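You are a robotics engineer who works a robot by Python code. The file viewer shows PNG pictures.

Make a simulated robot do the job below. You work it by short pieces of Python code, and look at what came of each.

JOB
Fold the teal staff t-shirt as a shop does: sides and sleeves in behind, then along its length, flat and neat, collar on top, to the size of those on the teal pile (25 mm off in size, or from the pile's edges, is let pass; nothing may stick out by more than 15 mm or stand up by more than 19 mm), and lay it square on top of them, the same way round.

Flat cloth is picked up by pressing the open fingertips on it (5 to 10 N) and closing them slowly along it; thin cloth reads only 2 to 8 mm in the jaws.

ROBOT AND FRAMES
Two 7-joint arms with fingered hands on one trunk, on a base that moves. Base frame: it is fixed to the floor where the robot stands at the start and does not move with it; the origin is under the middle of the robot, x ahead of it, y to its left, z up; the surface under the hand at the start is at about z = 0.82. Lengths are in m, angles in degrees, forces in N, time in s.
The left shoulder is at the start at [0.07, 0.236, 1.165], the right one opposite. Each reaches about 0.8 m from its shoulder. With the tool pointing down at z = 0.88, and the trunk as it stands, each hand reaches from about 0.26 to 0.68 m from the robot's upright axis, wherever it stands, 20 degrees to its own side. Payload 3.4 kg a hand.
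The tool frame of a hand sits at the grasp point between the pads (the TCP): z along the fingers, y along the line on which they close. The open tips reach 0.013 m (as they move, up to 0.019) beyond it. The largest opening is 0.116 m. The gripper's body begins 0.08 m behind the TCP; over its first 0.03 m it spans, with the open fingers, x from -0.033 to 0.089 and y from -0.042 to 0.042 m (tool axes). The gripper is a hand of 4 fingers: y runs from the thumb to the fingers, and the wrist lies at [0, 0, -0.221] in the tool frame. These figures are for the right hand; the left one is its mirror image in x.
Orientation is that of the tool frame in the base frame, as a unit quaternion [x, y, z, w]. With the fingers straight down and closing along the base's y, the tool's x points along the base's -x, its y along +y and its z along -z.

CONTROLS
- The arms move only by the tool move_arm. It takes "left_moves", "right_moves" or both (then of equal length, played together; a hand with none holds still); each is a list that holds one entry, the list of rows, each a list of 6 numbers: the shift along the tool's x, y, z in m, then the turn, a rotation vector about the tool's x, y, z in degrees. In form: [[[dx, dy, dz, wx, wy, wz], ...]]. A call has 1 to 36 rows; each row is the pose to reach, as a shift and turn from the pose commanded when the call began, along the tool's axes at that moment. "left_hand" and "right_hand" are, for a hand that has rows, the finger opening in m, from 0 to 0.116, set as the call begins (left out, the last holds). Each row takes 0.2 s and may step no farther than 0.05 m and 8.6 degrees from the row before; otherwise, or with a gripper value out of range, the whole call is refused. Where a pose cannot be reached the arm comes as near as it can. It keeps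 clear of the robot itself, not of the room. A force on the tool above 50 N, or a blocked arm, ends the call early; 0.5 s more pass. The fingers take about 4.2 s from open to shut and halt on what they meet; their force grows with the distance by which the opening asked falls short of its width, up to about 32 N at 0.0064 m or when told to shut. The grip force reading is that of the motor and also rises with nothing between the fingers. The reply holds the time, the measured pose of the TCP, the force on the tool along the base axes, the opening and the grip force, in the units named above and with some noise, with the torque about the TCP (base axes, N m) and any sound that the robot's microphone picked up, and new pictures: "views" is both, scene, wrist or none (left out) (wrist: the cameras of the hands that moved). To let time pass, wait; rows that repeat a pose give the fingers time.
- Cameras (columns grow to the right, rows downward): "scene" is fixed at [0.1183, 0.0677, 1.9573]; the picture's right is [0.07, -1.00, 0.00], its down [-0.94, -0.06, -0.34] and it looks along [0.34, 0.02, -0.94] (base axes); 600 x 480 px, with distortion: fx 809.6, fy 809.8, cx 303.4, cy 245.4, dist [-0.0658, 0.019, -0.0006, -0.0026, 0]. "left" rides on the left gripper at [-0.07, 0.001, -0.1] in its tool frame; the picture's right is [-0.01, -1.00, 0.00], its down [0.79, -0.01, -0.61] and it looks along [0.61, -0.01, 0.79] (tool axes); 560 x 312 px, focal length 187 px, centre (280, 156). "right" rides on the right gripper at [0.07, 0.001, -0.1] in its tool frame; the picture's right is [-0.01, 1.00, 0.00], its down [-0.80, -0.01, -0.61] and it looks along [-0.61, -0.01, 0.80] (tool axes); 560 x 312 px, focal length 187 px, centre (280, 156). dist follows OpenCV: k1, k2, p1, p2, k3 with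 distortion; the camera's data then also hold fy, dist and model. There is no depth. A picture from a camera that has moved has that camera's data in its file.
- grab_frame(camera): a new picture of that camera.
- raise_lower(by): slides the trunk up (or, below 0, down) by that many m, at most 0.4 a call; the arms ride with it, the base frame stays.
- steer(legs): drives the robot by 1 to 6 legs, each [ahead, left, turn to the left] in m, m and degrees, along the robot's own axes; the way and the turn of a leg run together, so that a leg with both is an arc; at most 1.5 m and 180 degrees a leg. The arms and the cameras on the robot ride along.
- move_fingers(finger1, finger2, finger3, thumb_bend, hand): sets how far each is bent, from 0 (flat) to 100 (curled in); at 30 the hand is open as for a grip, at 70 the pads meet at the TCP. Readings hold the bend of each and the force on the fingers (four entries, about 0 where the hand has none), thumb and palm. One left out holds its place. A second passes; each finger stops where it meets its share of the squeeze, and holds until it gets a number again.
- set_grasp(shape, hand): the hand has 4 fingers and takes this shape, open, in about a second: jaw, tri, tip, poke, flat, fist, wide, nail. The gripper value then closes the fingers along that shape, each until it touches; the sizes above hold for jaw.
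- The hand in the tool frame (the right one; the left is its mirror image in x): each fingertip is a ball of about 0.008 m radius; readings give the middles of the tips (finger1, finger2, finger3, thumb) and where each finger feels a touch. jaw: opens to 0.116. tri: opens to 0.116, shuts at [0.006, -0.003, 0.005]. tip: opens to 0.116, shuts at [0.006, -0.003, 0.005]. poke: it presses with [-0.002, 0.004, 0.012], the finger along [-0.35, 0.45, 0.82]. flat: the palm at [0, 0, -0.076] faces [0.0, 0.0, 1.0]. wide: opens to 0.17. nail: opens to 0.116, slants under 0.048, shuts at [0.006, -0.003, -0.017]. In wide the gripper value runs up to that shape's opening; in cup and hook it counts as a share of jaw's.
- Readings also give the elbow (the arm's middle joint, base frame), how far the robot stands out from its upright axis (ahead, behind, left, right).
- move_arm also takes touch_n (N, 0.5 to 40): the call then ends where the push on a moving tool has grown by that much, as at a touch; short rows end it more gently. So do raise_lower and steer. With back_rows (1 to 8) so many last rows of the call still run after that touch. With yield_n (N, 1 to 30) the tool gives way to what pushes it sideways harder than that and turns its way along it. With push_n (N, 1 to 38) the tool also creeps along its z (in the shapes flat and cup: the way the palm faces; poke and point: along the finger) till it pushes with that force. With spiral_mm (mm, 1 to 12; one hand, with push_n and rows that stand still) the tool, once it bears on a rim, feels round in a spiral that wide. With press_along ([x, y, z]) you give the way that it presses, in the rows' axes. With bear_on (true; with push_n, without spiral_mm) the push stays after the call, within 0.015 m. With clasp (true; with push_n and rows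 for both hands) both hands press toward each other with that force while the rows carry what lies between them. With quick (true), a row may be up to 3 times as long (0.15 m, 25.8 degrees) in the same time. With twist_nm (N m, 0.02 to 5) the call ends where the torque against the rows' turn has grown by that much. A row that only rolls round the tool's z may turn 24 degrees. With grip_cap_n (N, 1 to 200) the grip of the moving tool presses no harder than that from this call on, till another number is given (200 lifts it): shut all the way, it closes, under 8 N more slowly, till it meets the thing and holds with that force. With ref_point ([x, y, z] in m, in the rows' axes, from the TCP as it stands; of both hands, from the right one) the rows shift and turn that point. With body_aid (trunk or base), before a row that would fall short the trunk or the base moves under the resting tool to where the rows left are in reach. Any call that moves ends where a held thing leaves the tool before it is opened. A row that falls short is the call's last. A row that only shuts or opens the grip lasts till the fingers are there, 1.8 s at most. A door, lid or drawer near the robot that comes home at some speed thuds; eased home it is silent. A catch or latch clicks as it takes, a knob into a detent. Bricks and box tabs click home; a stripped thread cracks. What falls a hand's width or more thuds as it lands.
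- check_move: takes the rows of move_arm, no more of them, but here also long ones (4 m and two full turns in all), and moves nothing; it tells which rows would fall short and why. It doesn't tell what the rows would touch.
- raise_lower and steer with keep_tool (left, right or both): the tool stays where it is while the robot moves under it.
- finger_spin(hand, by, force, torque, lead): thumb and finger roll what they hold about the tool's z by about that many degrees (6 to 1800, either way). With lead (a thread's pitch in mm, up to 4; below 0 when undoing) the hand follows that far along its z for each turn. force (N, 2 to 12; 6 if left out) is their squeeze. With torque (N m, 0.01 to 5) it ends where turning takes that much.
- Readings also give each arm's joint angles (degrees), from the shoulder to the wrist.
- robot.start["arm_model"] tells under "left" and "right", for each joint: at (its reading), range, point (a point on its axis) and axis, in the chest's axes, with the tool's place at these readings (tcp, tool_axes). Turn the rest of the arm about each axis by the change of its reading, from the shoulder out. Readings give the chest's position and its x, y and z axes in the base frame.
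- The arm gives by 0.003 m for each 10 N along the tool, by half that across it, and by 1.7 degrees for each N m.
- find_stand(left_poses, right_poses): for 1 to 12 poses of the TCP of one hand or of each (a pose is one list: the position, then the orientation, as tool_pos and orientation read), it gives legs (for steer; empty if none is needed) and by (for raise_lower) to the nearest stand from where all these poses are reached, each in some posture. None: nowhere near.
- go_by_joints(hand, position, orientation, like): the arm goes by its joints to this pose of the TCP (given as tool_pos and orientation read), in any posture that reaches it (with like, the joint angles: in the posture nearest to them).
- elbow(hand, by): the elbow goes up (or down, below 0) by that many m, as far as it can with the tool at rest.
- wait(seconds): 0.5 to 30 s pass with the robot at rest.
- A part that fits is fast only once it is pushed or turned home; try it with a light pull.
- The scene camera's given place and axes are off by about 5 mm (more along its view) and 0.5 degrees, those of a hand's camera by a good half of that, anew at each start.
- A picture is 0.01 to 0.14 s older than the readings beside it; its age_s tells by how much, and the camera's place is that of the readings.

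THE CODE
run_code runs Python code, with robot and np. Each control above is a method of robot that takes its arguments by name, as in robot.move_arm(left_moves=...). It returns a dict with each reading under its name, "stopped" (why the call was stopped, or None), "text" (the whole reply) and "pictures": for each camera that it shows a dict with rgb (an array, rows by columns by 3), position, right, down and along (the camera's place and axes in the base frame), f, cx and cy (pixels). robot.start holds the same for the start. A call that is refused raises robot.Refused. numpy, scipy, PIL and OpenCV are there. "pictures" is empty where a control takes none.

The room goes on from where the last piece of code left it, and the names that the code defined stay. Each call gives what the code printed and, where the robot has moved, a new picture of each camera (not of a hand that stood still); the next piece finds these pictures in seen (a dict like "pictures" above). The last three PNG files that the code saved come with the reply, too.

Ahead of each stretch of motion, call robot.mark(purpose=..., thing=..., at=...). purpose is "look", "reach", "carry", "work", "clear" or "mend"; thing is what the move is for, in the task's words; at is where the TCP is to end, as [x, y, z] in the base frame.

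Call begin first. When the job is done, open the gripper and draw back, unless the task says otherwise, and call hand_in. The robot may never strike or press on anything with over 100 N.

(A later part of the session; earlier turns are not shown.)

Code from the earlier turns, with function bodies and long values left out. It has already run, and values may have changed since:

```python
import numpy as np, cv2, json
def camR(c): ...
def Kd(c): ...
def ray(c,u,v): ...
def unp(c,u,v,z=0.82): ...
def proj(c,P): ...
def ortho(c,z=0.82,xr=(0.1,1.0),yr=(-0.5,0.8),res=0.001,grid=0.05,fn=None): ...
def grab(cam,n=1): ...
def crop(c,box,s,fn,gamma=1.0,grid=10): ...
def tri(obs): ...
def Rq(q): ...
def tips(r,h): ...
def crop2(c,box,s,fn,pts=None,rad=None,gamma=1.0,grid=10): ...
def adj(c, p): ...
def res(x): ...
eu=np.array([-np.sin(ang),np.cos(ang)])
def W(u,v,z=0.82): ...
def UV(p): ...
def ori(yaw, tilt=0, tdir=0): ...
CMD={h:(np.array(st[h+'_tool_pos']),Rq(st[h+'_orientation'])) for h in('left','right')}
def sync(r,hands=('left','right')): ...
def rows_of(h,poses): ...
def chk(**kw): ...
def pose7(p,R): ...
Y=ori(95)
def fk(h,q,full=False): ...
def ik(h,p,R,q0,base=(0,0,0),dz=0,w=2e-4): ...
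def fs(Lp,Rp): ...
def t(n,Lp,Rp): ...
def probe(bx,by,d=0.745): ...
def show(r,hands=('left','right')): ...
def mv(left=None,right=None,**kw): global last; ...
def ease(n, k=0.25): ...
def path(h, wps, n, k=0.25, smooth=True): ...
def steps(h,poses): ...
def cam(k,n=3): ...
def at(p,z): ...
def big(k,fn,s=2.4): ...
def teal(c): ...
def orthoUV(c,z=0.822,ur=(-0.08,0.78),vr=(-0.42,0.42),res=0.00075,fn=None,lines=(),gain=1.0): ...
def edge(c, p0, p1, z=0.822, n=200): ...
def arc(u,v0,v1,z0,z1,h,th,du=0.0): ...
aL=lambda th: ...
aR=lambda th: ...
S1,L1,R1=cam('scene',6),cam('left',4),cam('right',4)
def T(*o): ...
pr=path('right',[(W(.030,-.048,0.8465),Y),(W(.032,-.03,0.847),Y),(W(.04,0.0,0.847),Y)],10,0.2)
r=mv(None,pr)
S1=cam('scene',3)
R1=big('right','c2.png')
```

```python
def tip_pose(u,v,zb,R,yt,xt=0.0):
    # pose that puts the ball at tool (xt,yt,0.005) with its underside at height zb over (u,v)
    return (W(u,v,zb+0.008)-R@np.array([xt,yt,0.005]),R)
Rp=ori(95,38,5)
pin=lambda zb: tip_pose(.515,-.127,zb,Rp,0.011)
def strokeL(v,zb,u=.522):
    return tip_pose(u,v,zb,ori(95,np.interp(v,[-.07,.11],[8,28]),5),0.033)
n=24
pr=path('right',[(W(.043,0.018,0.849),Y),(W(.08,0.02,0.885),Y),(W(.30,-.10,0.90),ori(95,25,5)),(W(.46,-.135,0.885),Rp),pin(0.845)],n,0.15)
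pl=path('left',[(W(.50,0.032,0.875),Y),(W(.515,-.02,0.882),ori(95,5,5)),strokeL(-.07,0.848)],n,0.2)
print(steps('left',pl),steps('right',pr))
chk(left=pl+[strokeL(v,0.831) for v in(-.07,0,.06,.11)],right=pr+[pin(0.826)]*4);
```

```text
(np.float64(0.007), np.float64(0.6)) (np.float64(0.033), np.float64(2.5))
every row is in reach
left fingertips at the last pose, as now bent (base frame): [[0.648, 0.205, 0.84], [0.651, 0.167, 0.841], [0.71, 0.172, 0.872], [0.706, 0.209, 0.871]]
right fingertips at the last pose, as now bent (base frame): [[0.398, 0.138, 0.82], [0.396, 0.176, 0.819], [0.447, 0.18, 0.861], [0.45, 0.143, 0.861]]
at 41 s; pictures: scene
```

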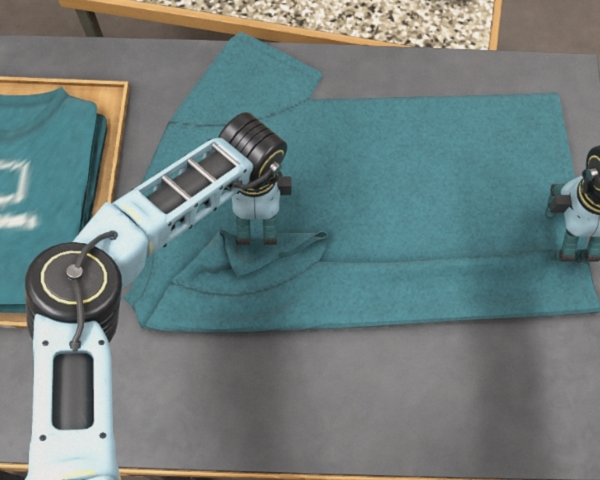

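```python
robot.mark(purpose='mend',thing='hold the near fold and brush the turned-back sleeve tip flat',at=list(map(float,pin(0.826)[0])))
r=mv(pl,pr,right_hand=0.006); show(r)
print(tips(r,'right').round(3),tips(r,'left').round(3))
S1=cam('scene',3); orthoUV(S1,fn='c3.png',vr=(-0.25,0.40)); big('left','c1.png'); R1=big('right','c2.png');
```

```text
t 46.8 stopped: None base [-0.0006, -0.0006, 0.2] chest [0.0036, 0.0015, 1.2444]
  left [0.5028 0.1732 0.8657] uv [ 0.522 -0.038] dcmd mm [-0.3 -0.   0.2] deg [-0.2  0.2 -0.1] F [-0.7, -0.5, 0.6] gap 0.0508 grip 0.1 ff [0.0, 0.0, 0.0, 0.0, 0.0, 0.0] q [83.6, 39.3, -109.6, 94.4, -105.2, 63.3, 65.7]
  right [0.4199 0.1594 0.8631] uv [ 0.516 -0.122] dcmd mm [-0.8  0.4 -0.6] deg [-0.1  0.1  0.1] F [-0.5, 2.1, 0.4] gap 0.0065 grip 0.1 ff [0.0, 0.0, 0.0, 0.0, 0.0, 0.0] q [75.1, -17.7, -116.8, 78.7, -139.9, 75.4, 110.4]
[[0.416 0.139 0.852]
 [0.413 0.178 0.852]
 [0.429 0.179 0.866]
 [0.435 0.141 0.866]] [[0.469 0.19  0.857]
 [0.473 0.151 0.858]
 [0.538 0.157 0.867]
 [0.534 0.193 0.864]]
at 47 s; pictures: scene, right, left, c3.png, c1.png, c2.png
```

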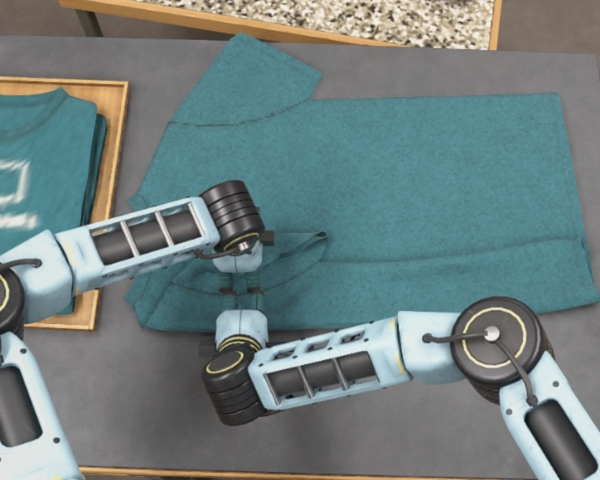

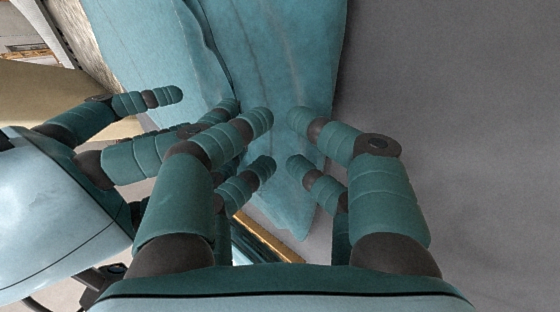

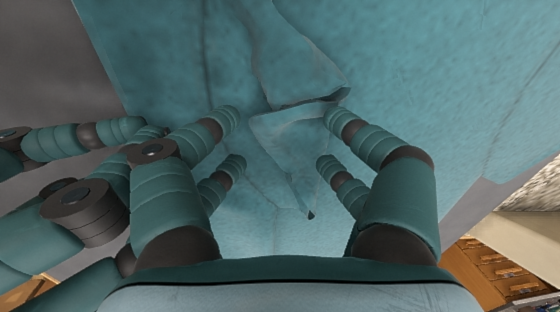

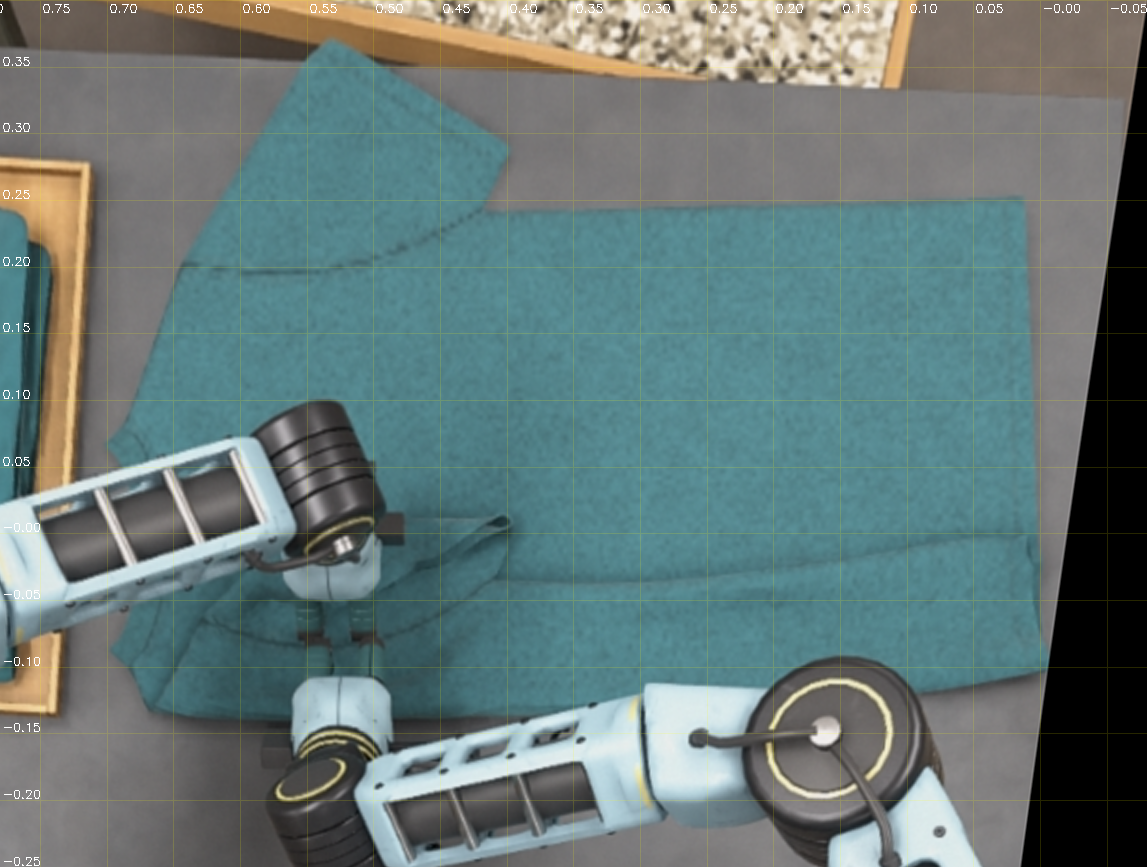

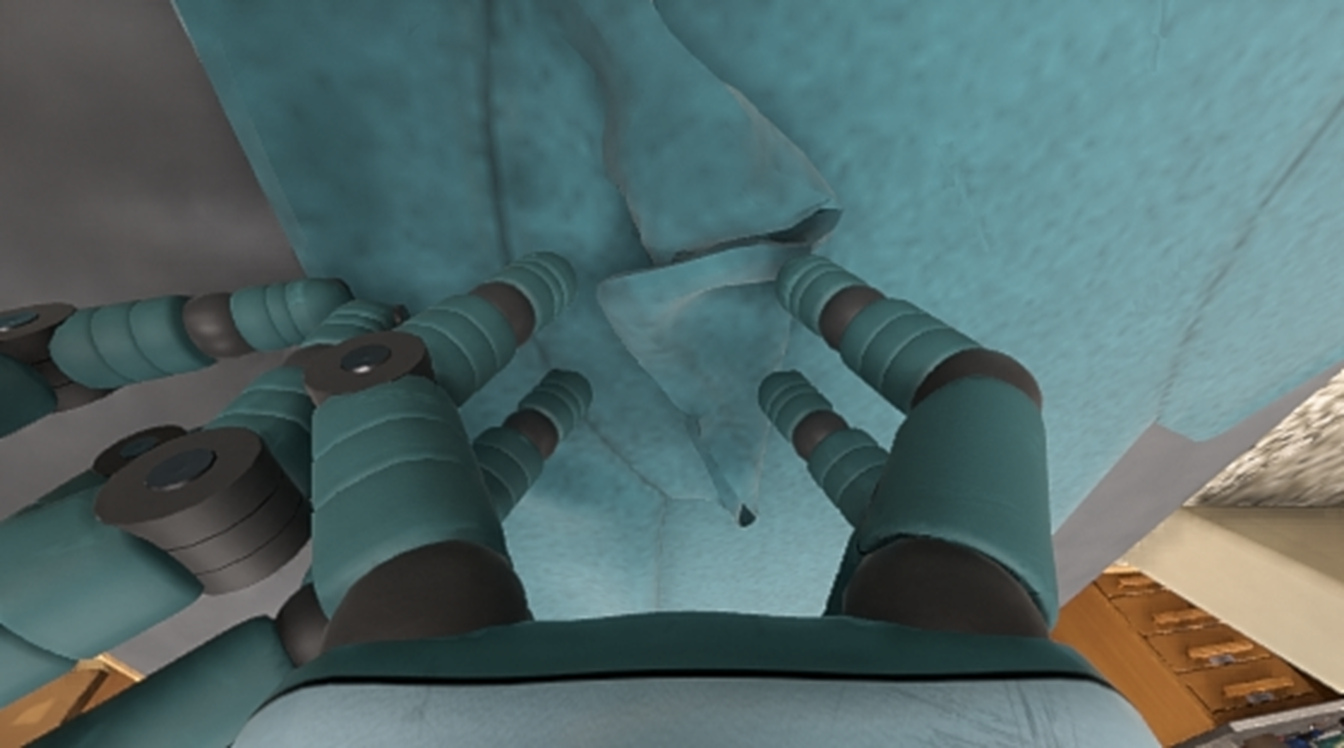

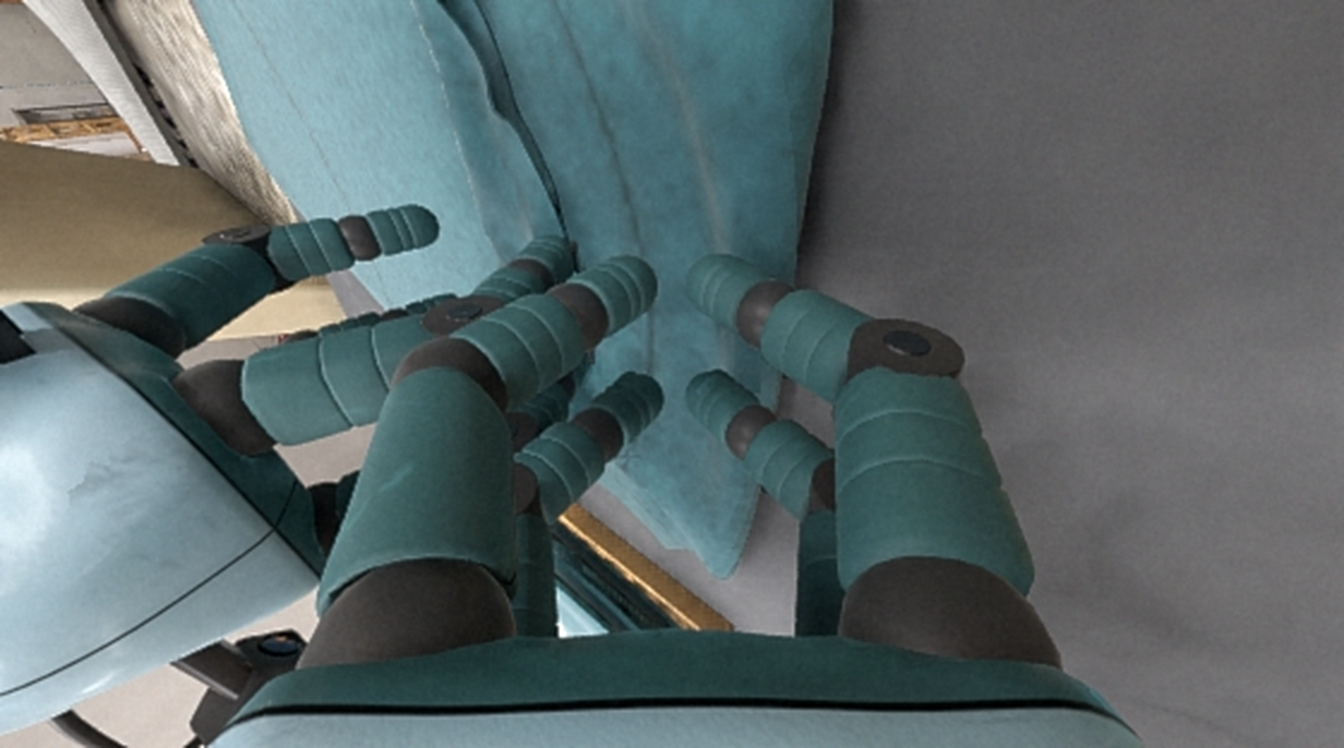

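```python
zr=[0.840,0.835,0.831,0.829,0.827,0.8255,0.824,0.823,0.822]
zl=[0.845,0.841,0.837,0.834,0.832,0.831,0.831,0.831,0.831]
r=mv([strokeL(-.07,z) for z in zl],[pin(z) for z in zr],touch_n=3.5); show(r)
print(tips(r,'right').round(4),tips(r,'left').round(4))
sync(r)
```

```text
t 49.2 stopped: None base [-0.0006, -0.0006, 0.2] chest [0.0031, 0.0014, 1.2444]
  left [0.5025 0.1731 0.8489] uv [ 0.522 -0.039] dcmd mm [-0.6 -0.1  0.4] deg [-0.2  0.2 -0.1] F [-0.4, -0.3, 1.0] gap 0.0508 grip 0.1 ff [0.1, 0.1, 0.1, 0.0, 0.0, 0.1] q [81.6, 38.3, -110.1, 92.5, -106.4, 61.5, 65.7]
  right [0.4199 0.1588 0.8408] uv [ 0.515 -0.122] dcmd mm [-0.8 -0.2  0.1] deg [-0.1  0.1  0.1] F [-0.5, 2.0, 3.7] gap 0.0067 grip 0.1 ff [0.0, 0.0, 0.0, 0.0, 0.1, 0.0] q [72.2, -18.6, -119.0, 75.2, -141.6, 73.2, 110.9]
[[0.4175 0.1402 0.8316]
 [0.4133 0.1778 0.8312]
 [0.4293 0.1788 0.8436]
 [0.4346 0.1406 0.8441]] [[0.4691 0.1895 0.8397]
 [0.4724 0.1513 0.8409]
 [0.5378 0.1566 0.85  ]
 [0.5338 0.1931 0.8475]]
at 49 s; pictures: scene, right, left
```

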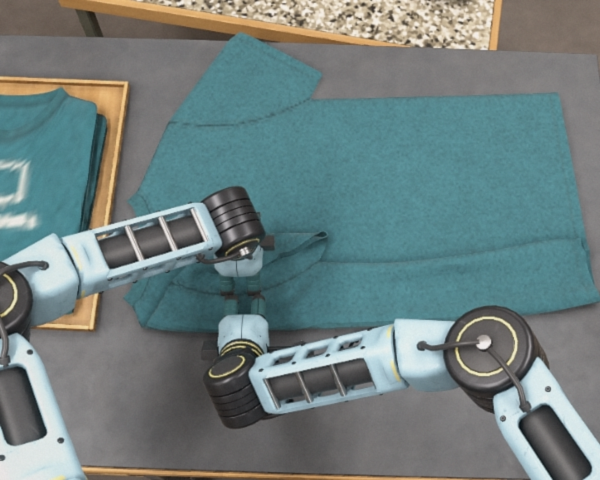

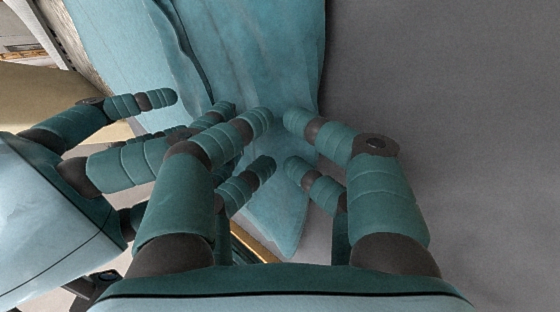

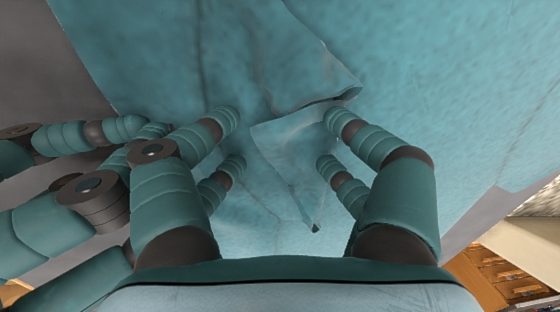

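```python
CMD['left']=strokeL(-.07,0.831)
vs=-.07+0.09*ease(12,0.2)
r=mv([strokeL(v,0.829) for v in vs]); show(r)
print(tips(r,'left').round(4))
S1=cam('scene',3); crop(S1,(120,150,380,340),5,'c3.png',0.8); big('left','c1.png'); R1=big('right','c2.png');
```

```text
t 52.3 stopped: None base [-0.0006, -0.0006, 0.2] chest [0.0027, 0.0013, 1.2444]
  left [0.5883 0.1801 0.8528] uv [0.521 0.047] dcmd mm [-2.4 -0.8  0.8] deg [-0.3  0.3  0.2] F [-6.9, -2.1, 1.2] gap 0.0524 grip 0.1 ff [0.0, 0.0, 0.0, 0.0, 0.1, 0.1] q [80.0, 31.8, -108.1, 77.1, -110.6, 55.5, 61.1]
  right [0.4211 0.1589 0.8417] uv [ 0.515 -0.121] dcmd mm [1.2 0.1 0.9] deg [ 0.  -0.3 -0.1] F [3.7, 3.2, 5.9] gap 0.007 grip 0.0 ff [0.0, 0.0, 0.0, 0.0, 0.1, 0.0] q [72.3, -18.7, -119.0, 75.0, -141.7, 73.2, 110.9]
[[0.5518 0.1962 0.8372]
 [0.5602 0.1582 0.8395]
 [0.623  0.1638 0.8597]
 [0.6192 0.2003 0.857 ]]
at 54 s; pictures: scene, left, c3.png, c1.png, c2.png
```

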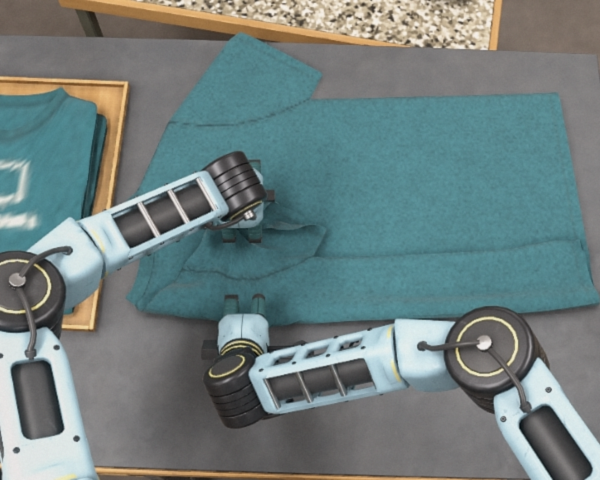

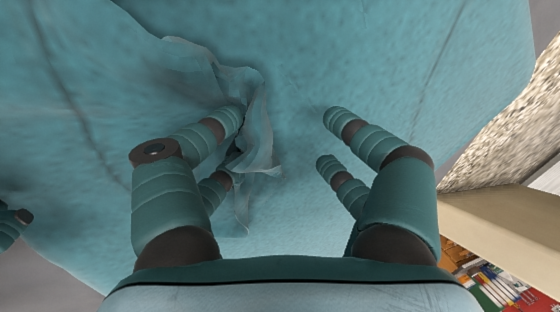

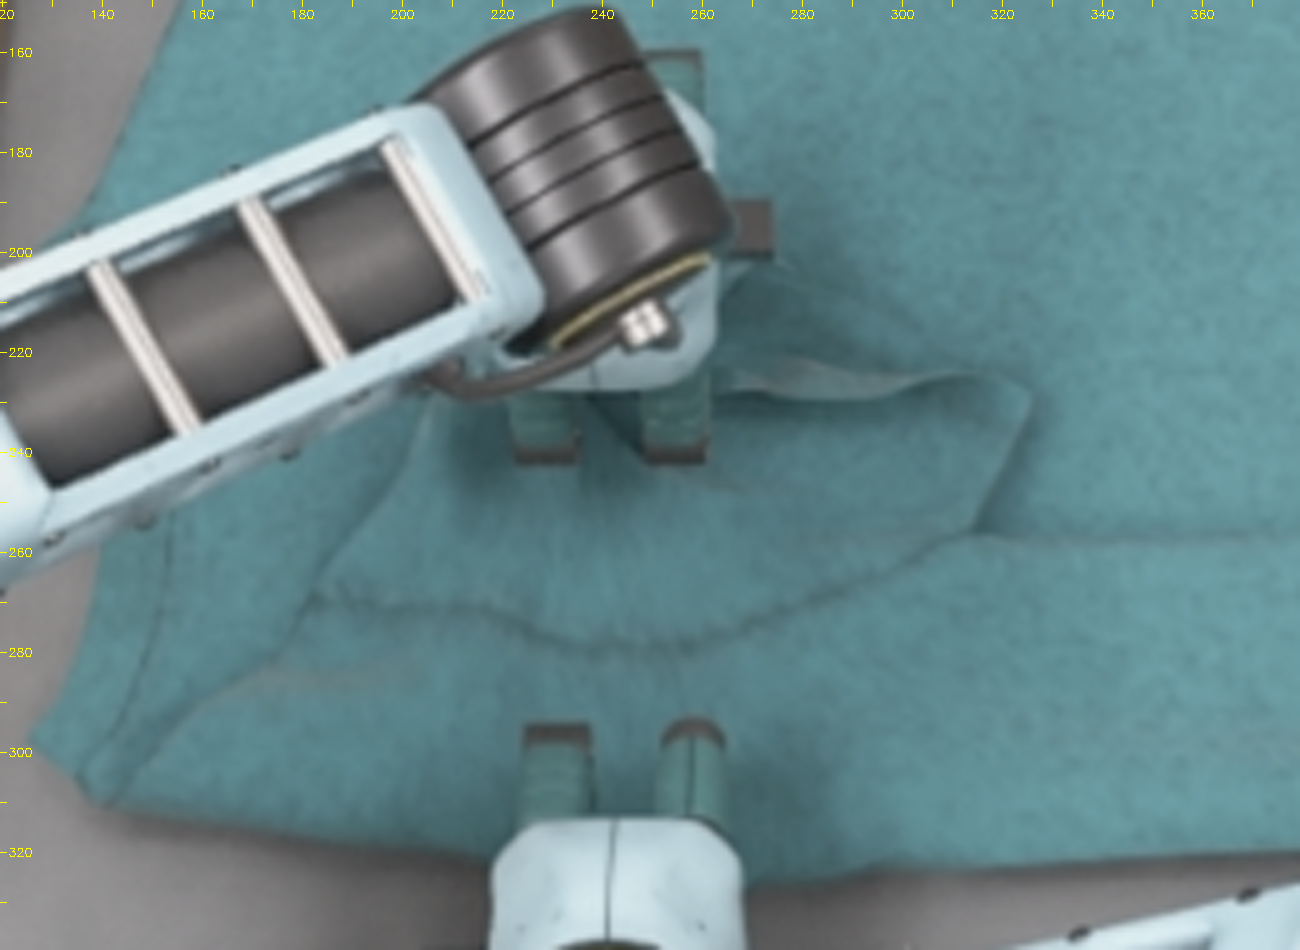

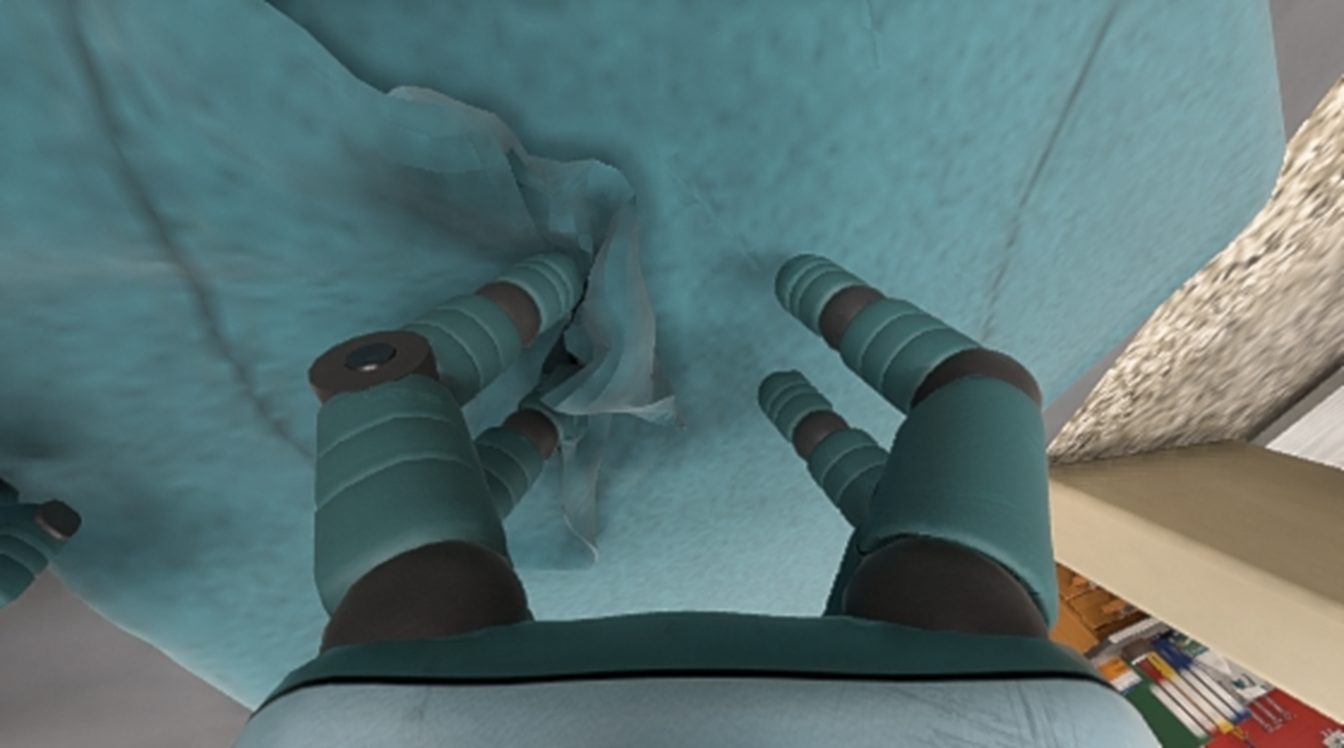

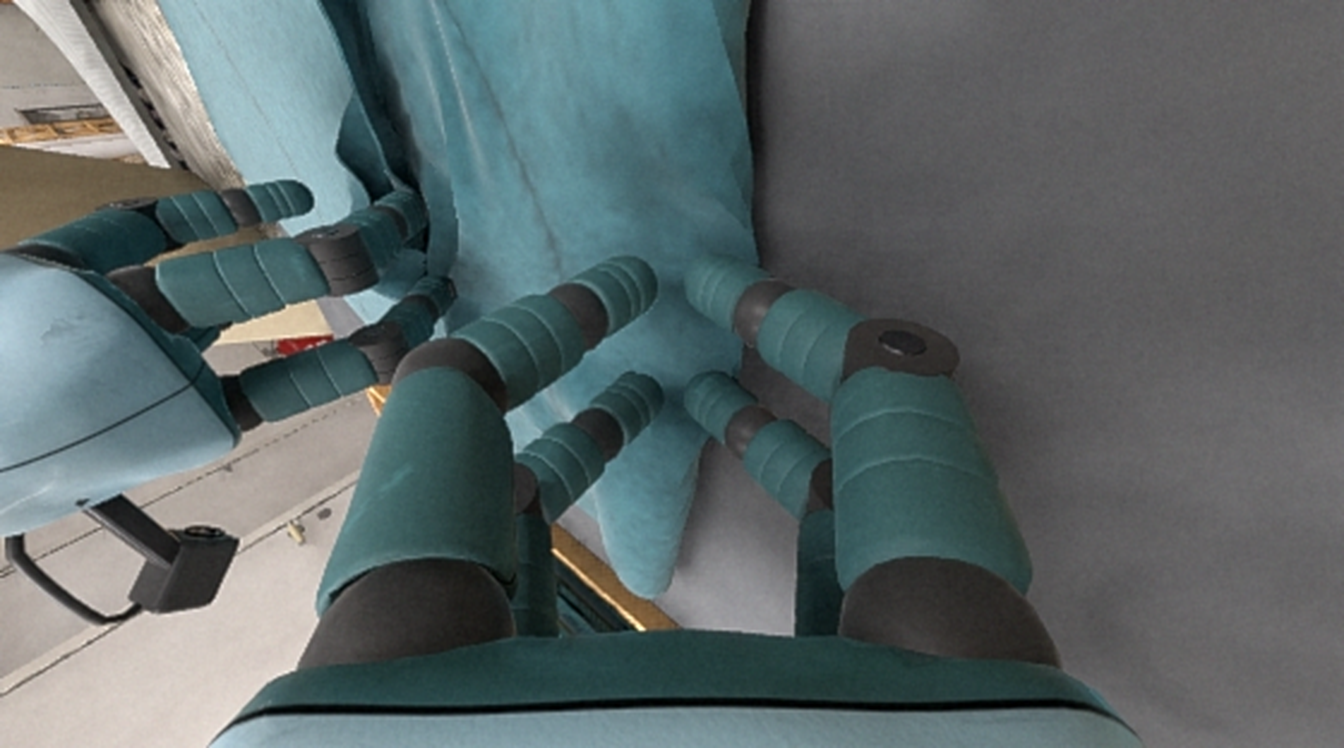

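```python
pl=path('left',[strokeL(0.006,0.833),strokeL(-0.002,0.848),strokeL(-0.006,0.868)],8)
r=mv(pl); show(r)
S1=cam('scene',3); crop(S1,(120,150,380,340),5,'c3.png',0.8); big('left','c1.png'); R1=big('right','c2.png');
```

```text
t 56.2 stopped: None base [-0.0006, -0.0006, 0.2] chest [0.0032, 0.0013, 1.2447]
  left [0.5649 0.1785 0.8898] uv [0.522 0.024] dcmd mm [-0.6 -0.2  0.4] deg [-0.  -0.2  0.2] F [-0.6, -0.2, 0.3] gap 0.0505 grip 0.0 ff [0.1, 0.1, 0.1, 0.1, 0.1, 0.0] q [85.2, 36.1, -108.2, 86.4, -107.5, 60.9, 62.9]
  right [0.4204 0.1588 0.842 ] uv [ 0.515 -0.122] dcmd mm [0.5 0.  1.2] deg [ 0.1 -0.2 -0.1] F [1.0, 2.4, 7.0] gap 0.007 grip 0.1 ff [0.0, 0.0, 0.1, 0.0, 0.0, 0.1] q [72.3, -18.6, -119.0, 75.2, -141.7, 73.3, 110.9]
at 56 s; pictures: scene, left, c3.png, c1.png, c2.png
```

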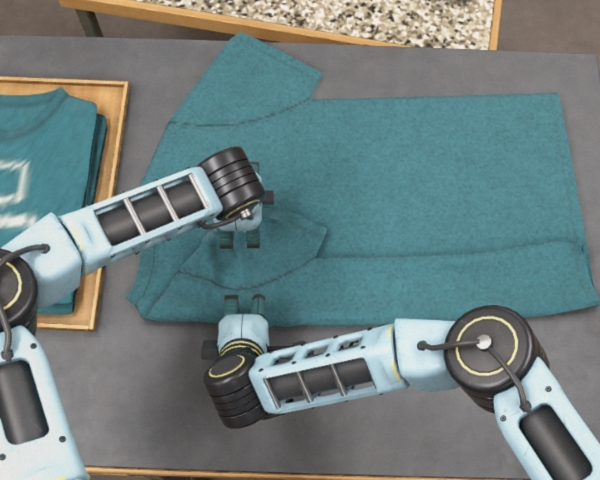

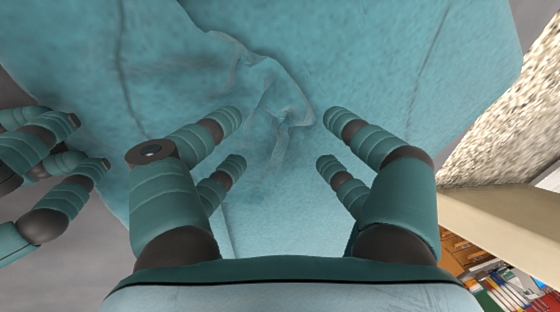

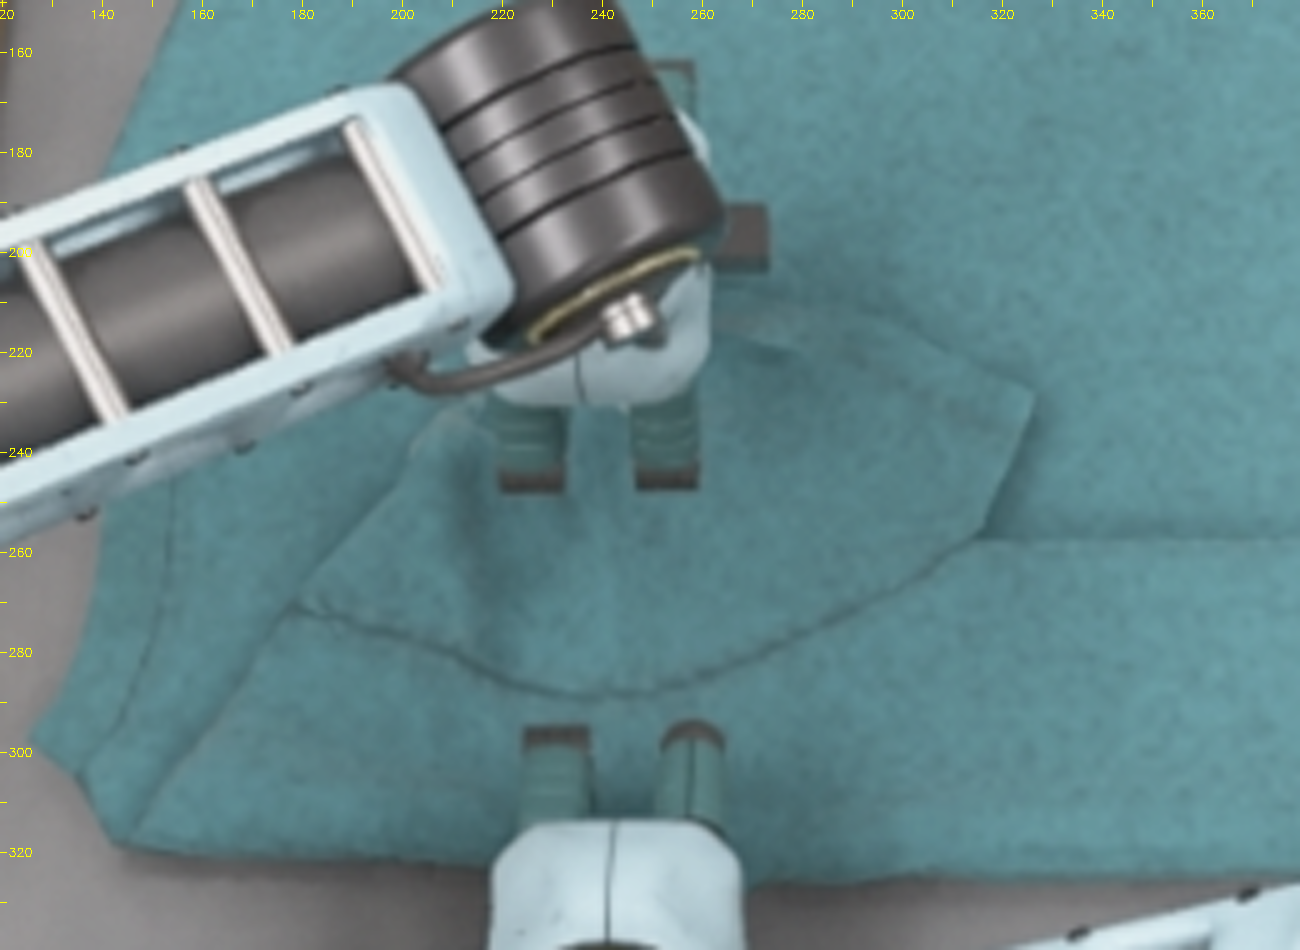

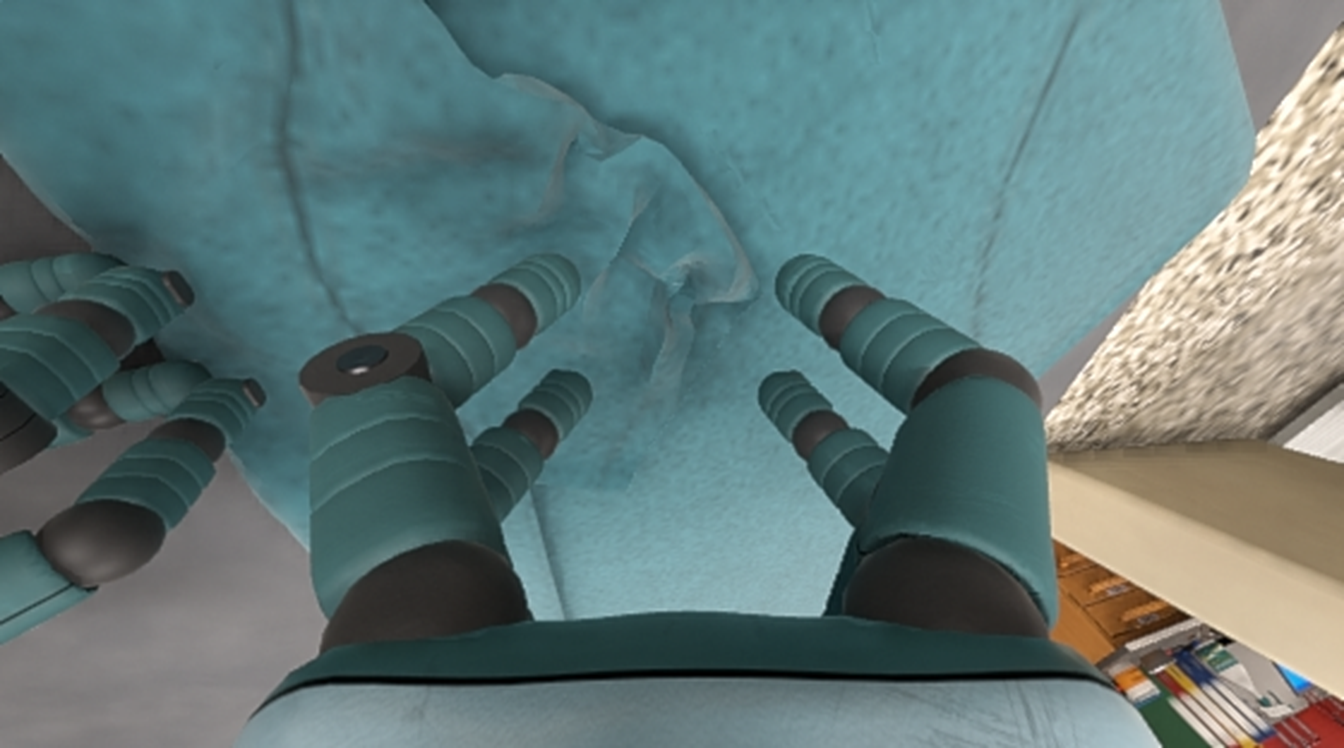

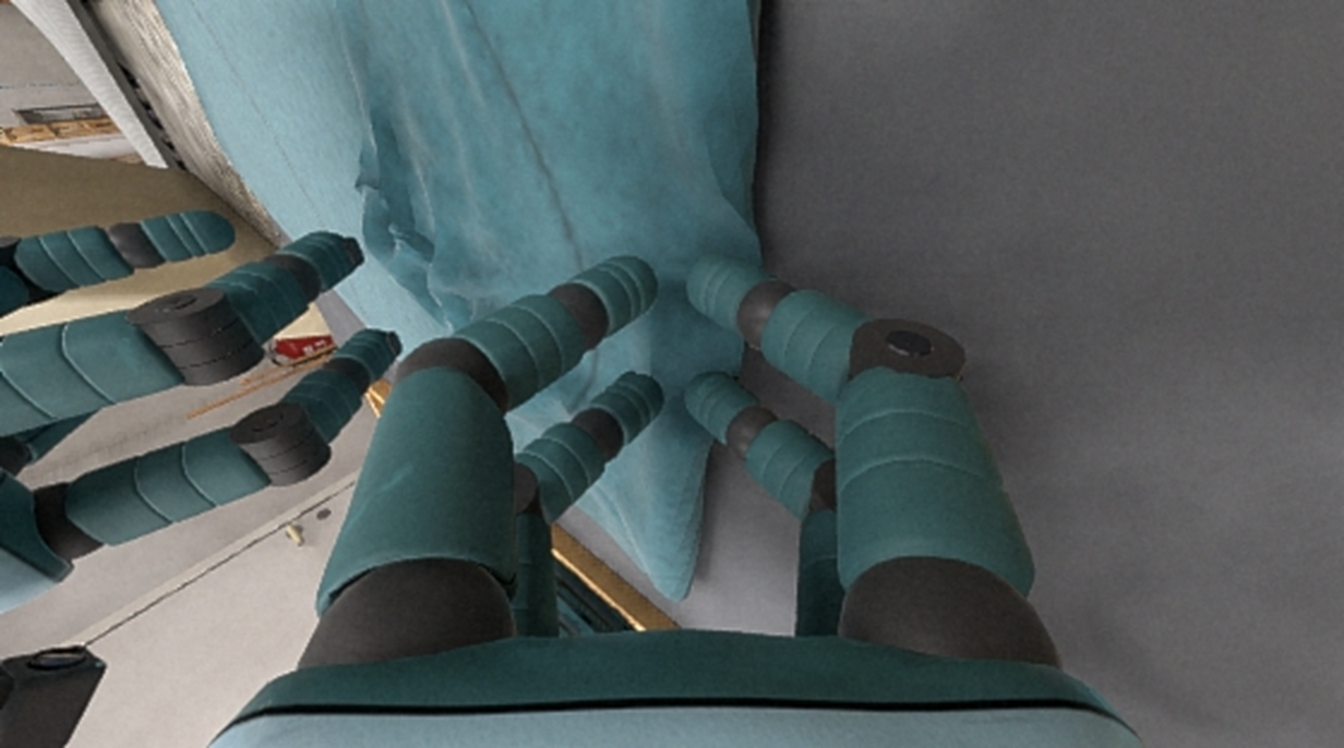

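```python
L1,R1=cam('left',6),cam('right',6)
def cropc(c,box,s,fn,lo=2,hi=99.5):
    d=dict(c); x0,y0,x1,y1=box; a=c['rgb'].astype(float); sub=a[y0:y1,x0:x1]
    l,h=np.percentile(sub,lo),np.percentile(sub,hi)
    d['rgb']=np.clip((a-l)/(h-l)*235+15,0,255).astype(np.uint8); crop(d,box,s,fn)
cropc(L1,(170,0,340,220),5,'c1.png'); cropc(R1,(120,30,240,170),7,'c2.png')
orthoUV(L1,0.83,(0.36,0.66),(-0.08,0.13),0.0003,'c3.png',gain=1.6);
```

```text
at 56 s; pictures: c1.png, c2.png, c3.png
```

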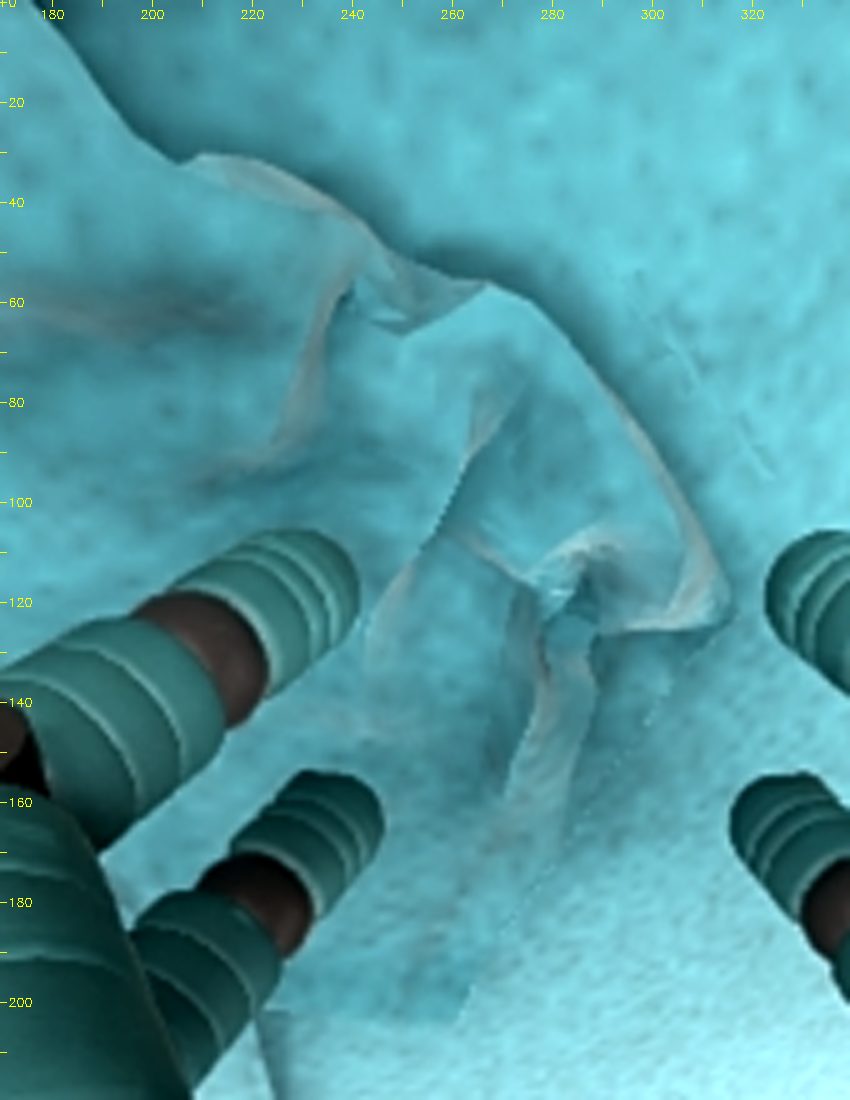

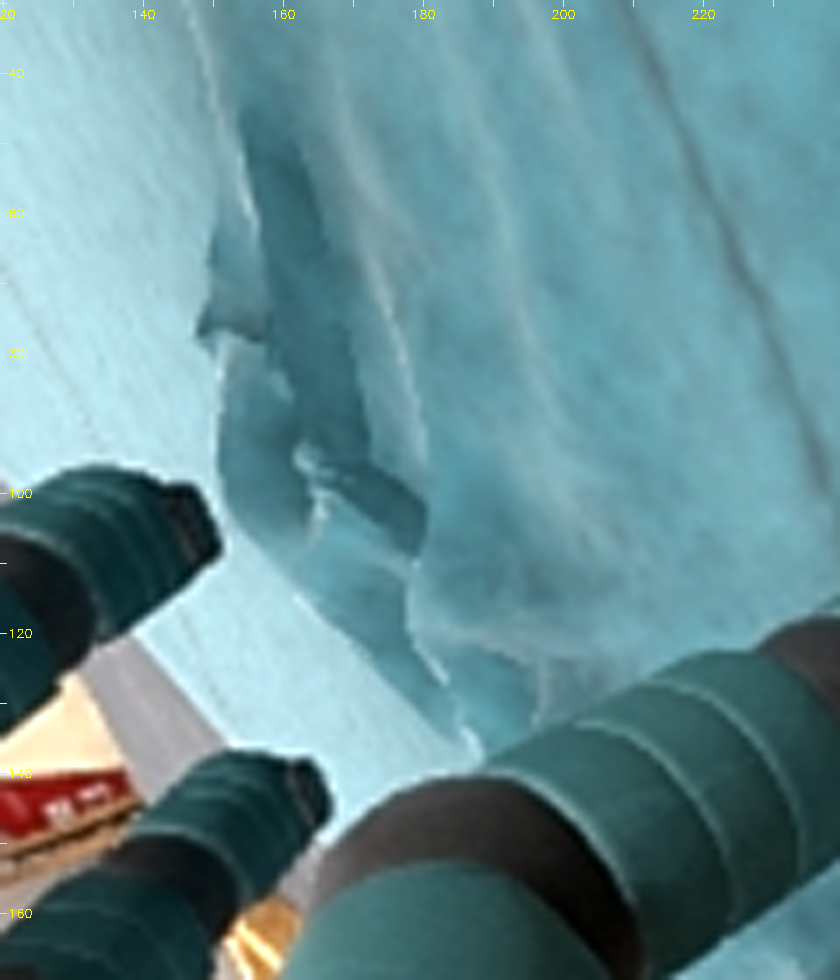

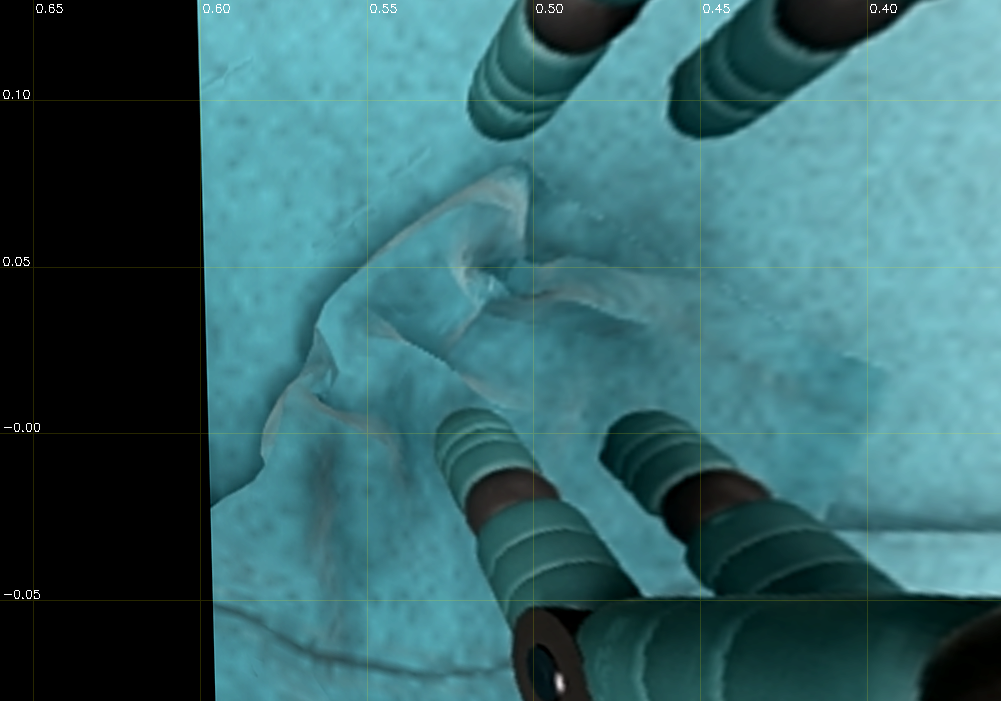

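```python
def epi(c1,px,c2,zs=(0.825,0.83,0.835,0.84,0.845,0.85)):
    print(px,[(z,proj(c2,unp(c1,*px,z))[0].round(0).tolist(),UV(unp(c1,*px,z)).round(3).tolist()) for z in zs])
epi(L1,(315,122),R1); epi(L1,(288,108),R1); epi(L1,(263,88),R1); epi(L1,(240,55),R1); epi(L1,(266,57),R1);epi(L1,(282,135),R1)
```

```text
(315, 122) [(0.825, [153.0, 74.0], [0.501, 0.083]), (0.83, [150.0, 78.0], [0.504, 0.08]), (0.835, [148.0, 82.0], [0.507, 0.078]), (0.84, [145.0, 85.0], [0.51, 0.075]), (0.845, [143.0, 89.0], [0.513, 0.072]), (0.85, [140.0, 94.0], [0.515, 0.07])]
(288, 108) [(0.825, [171.0, 95.0], [0.52, 0.052]), (0.83, [168.0, 98.0], [0.522, 0.051]), (0.835, [166.0, 101.0], [0.524, 0.049]), (0.84, [163.0, 105.0], [0.527, 0.047]), (0.845, [160.0, 109.0], [0.529, 0.046]), (0.85, [156.0, 112.0], [0.531, 0.044])]
(263, 88) [(0.825, [187.0, 116.0], [0.54, 0.029]), (0.83, [184.0, 119.0], [0.542, 0.028]), (0.835, [181.0, 122.0], [0.543, 0.027]), (0.84, [178.0, 125.0], [0.545, 0.026]), (0.845, [174.0, 128.0], [0.547, 0.025]), (0.85, [171.0, 132.0], [0.548, 0.024])]
(240, 55) [(0.825, [201.0, 139.0], [0.566, 0.012]), (0.83, [198.0, 141.0], [0.567, 0.012]), (0.835, [195.0, 144.0], [0.568, 0.012]), (0.84, [191.0, 147.0], [0.568, 0.011]), (0.845, [188.0, 149.0], [0.569, 0.011]), (0.85, [184.0, 152.0], [0.57, 0.01])]
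(266, 57) [(0.825, [192.0, 133.0], [0.564, 0.032]), (0.83, [189.0, 135.0], [0.565, 0.031]), (0.835, [186.0, 138.0], [0.566, 0.03]), (0.84, [183.0, 140.0], [0.567, 0.029]), (0.845, [179.0, 143.0], [0.567, 0.028]), (0.85, [176.0, 146.0], [0.568, 0.027])]
(282, 135) [(0.825, [164.0, 69.0], [0.491, 0.047]), (0.83, [161.0, 73.0], [0.494, 0.046]), (0.835, [158.0, 77.0], [0.497, 0.044]), (0.84, [155.0, 82.0], [0.5, 0.043]), (0.845, [152.0, 86.0], [0.503, 0.041]), (0.85, [149.0, 91.0], [0.507, 0.04])]
at 56 s; pictures: none, as the robot has not moved
```

```python
pl=path('left',[strokeL(-0.012,0.845,.526),strokeL(-0.008,0.830,.526)],5)
r=mv(pl)
vs=-.008+0.118*np.linspace(0,1,21)[1:]
r=mv([strokeL(v,0.829,.526) for v in vs],touch_n=3); show(r)
if r['stopped']: sync(r,['left'])
S1=cam('scene',3); crop(S1,(120,120,380,340),5,'c3.png',0.8); big('left','c1.png'); R1=big('right','c2.png');
```

```text
t 62.8 stopped: None base [-0.0006, -0.0006, 0.2] chest [0.0032, 0.0012, 1.2447]
  left [0.6756 0.1926 0.8579] uv [0.526 0.135] dcmd mm [-1.3  0.2  1. ] deg [-0.  -0.1  0.1] F [-1.4, -1.1, 1.6] gap 0.051 grip 0.1 ff [0.0, 0.0, 0.0, 0.0, 0.1, 0.1] q [77.2, 22.7, -106.3, 56.0, -112.9, 46.1, 53.9]
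  right [0.4196 0.1589 0.8418] uv [ 0.515 -0.122] dcmd mm [-0.3  0.1  1. ] deg [ 0.1 -0.1  0. ] F [-0.7, 2.0, 6.1] gap 0.0065 grip 0.1 ff [0.0, 0.0, 0.0, 0.0, 0.0, 0.0] q [72.3, -18.7, -119.0, 75.2, -141.6, 73.3, 110.9]
at 63 s; pictures: scene, left, c3.png, c1.png, c2.png
```

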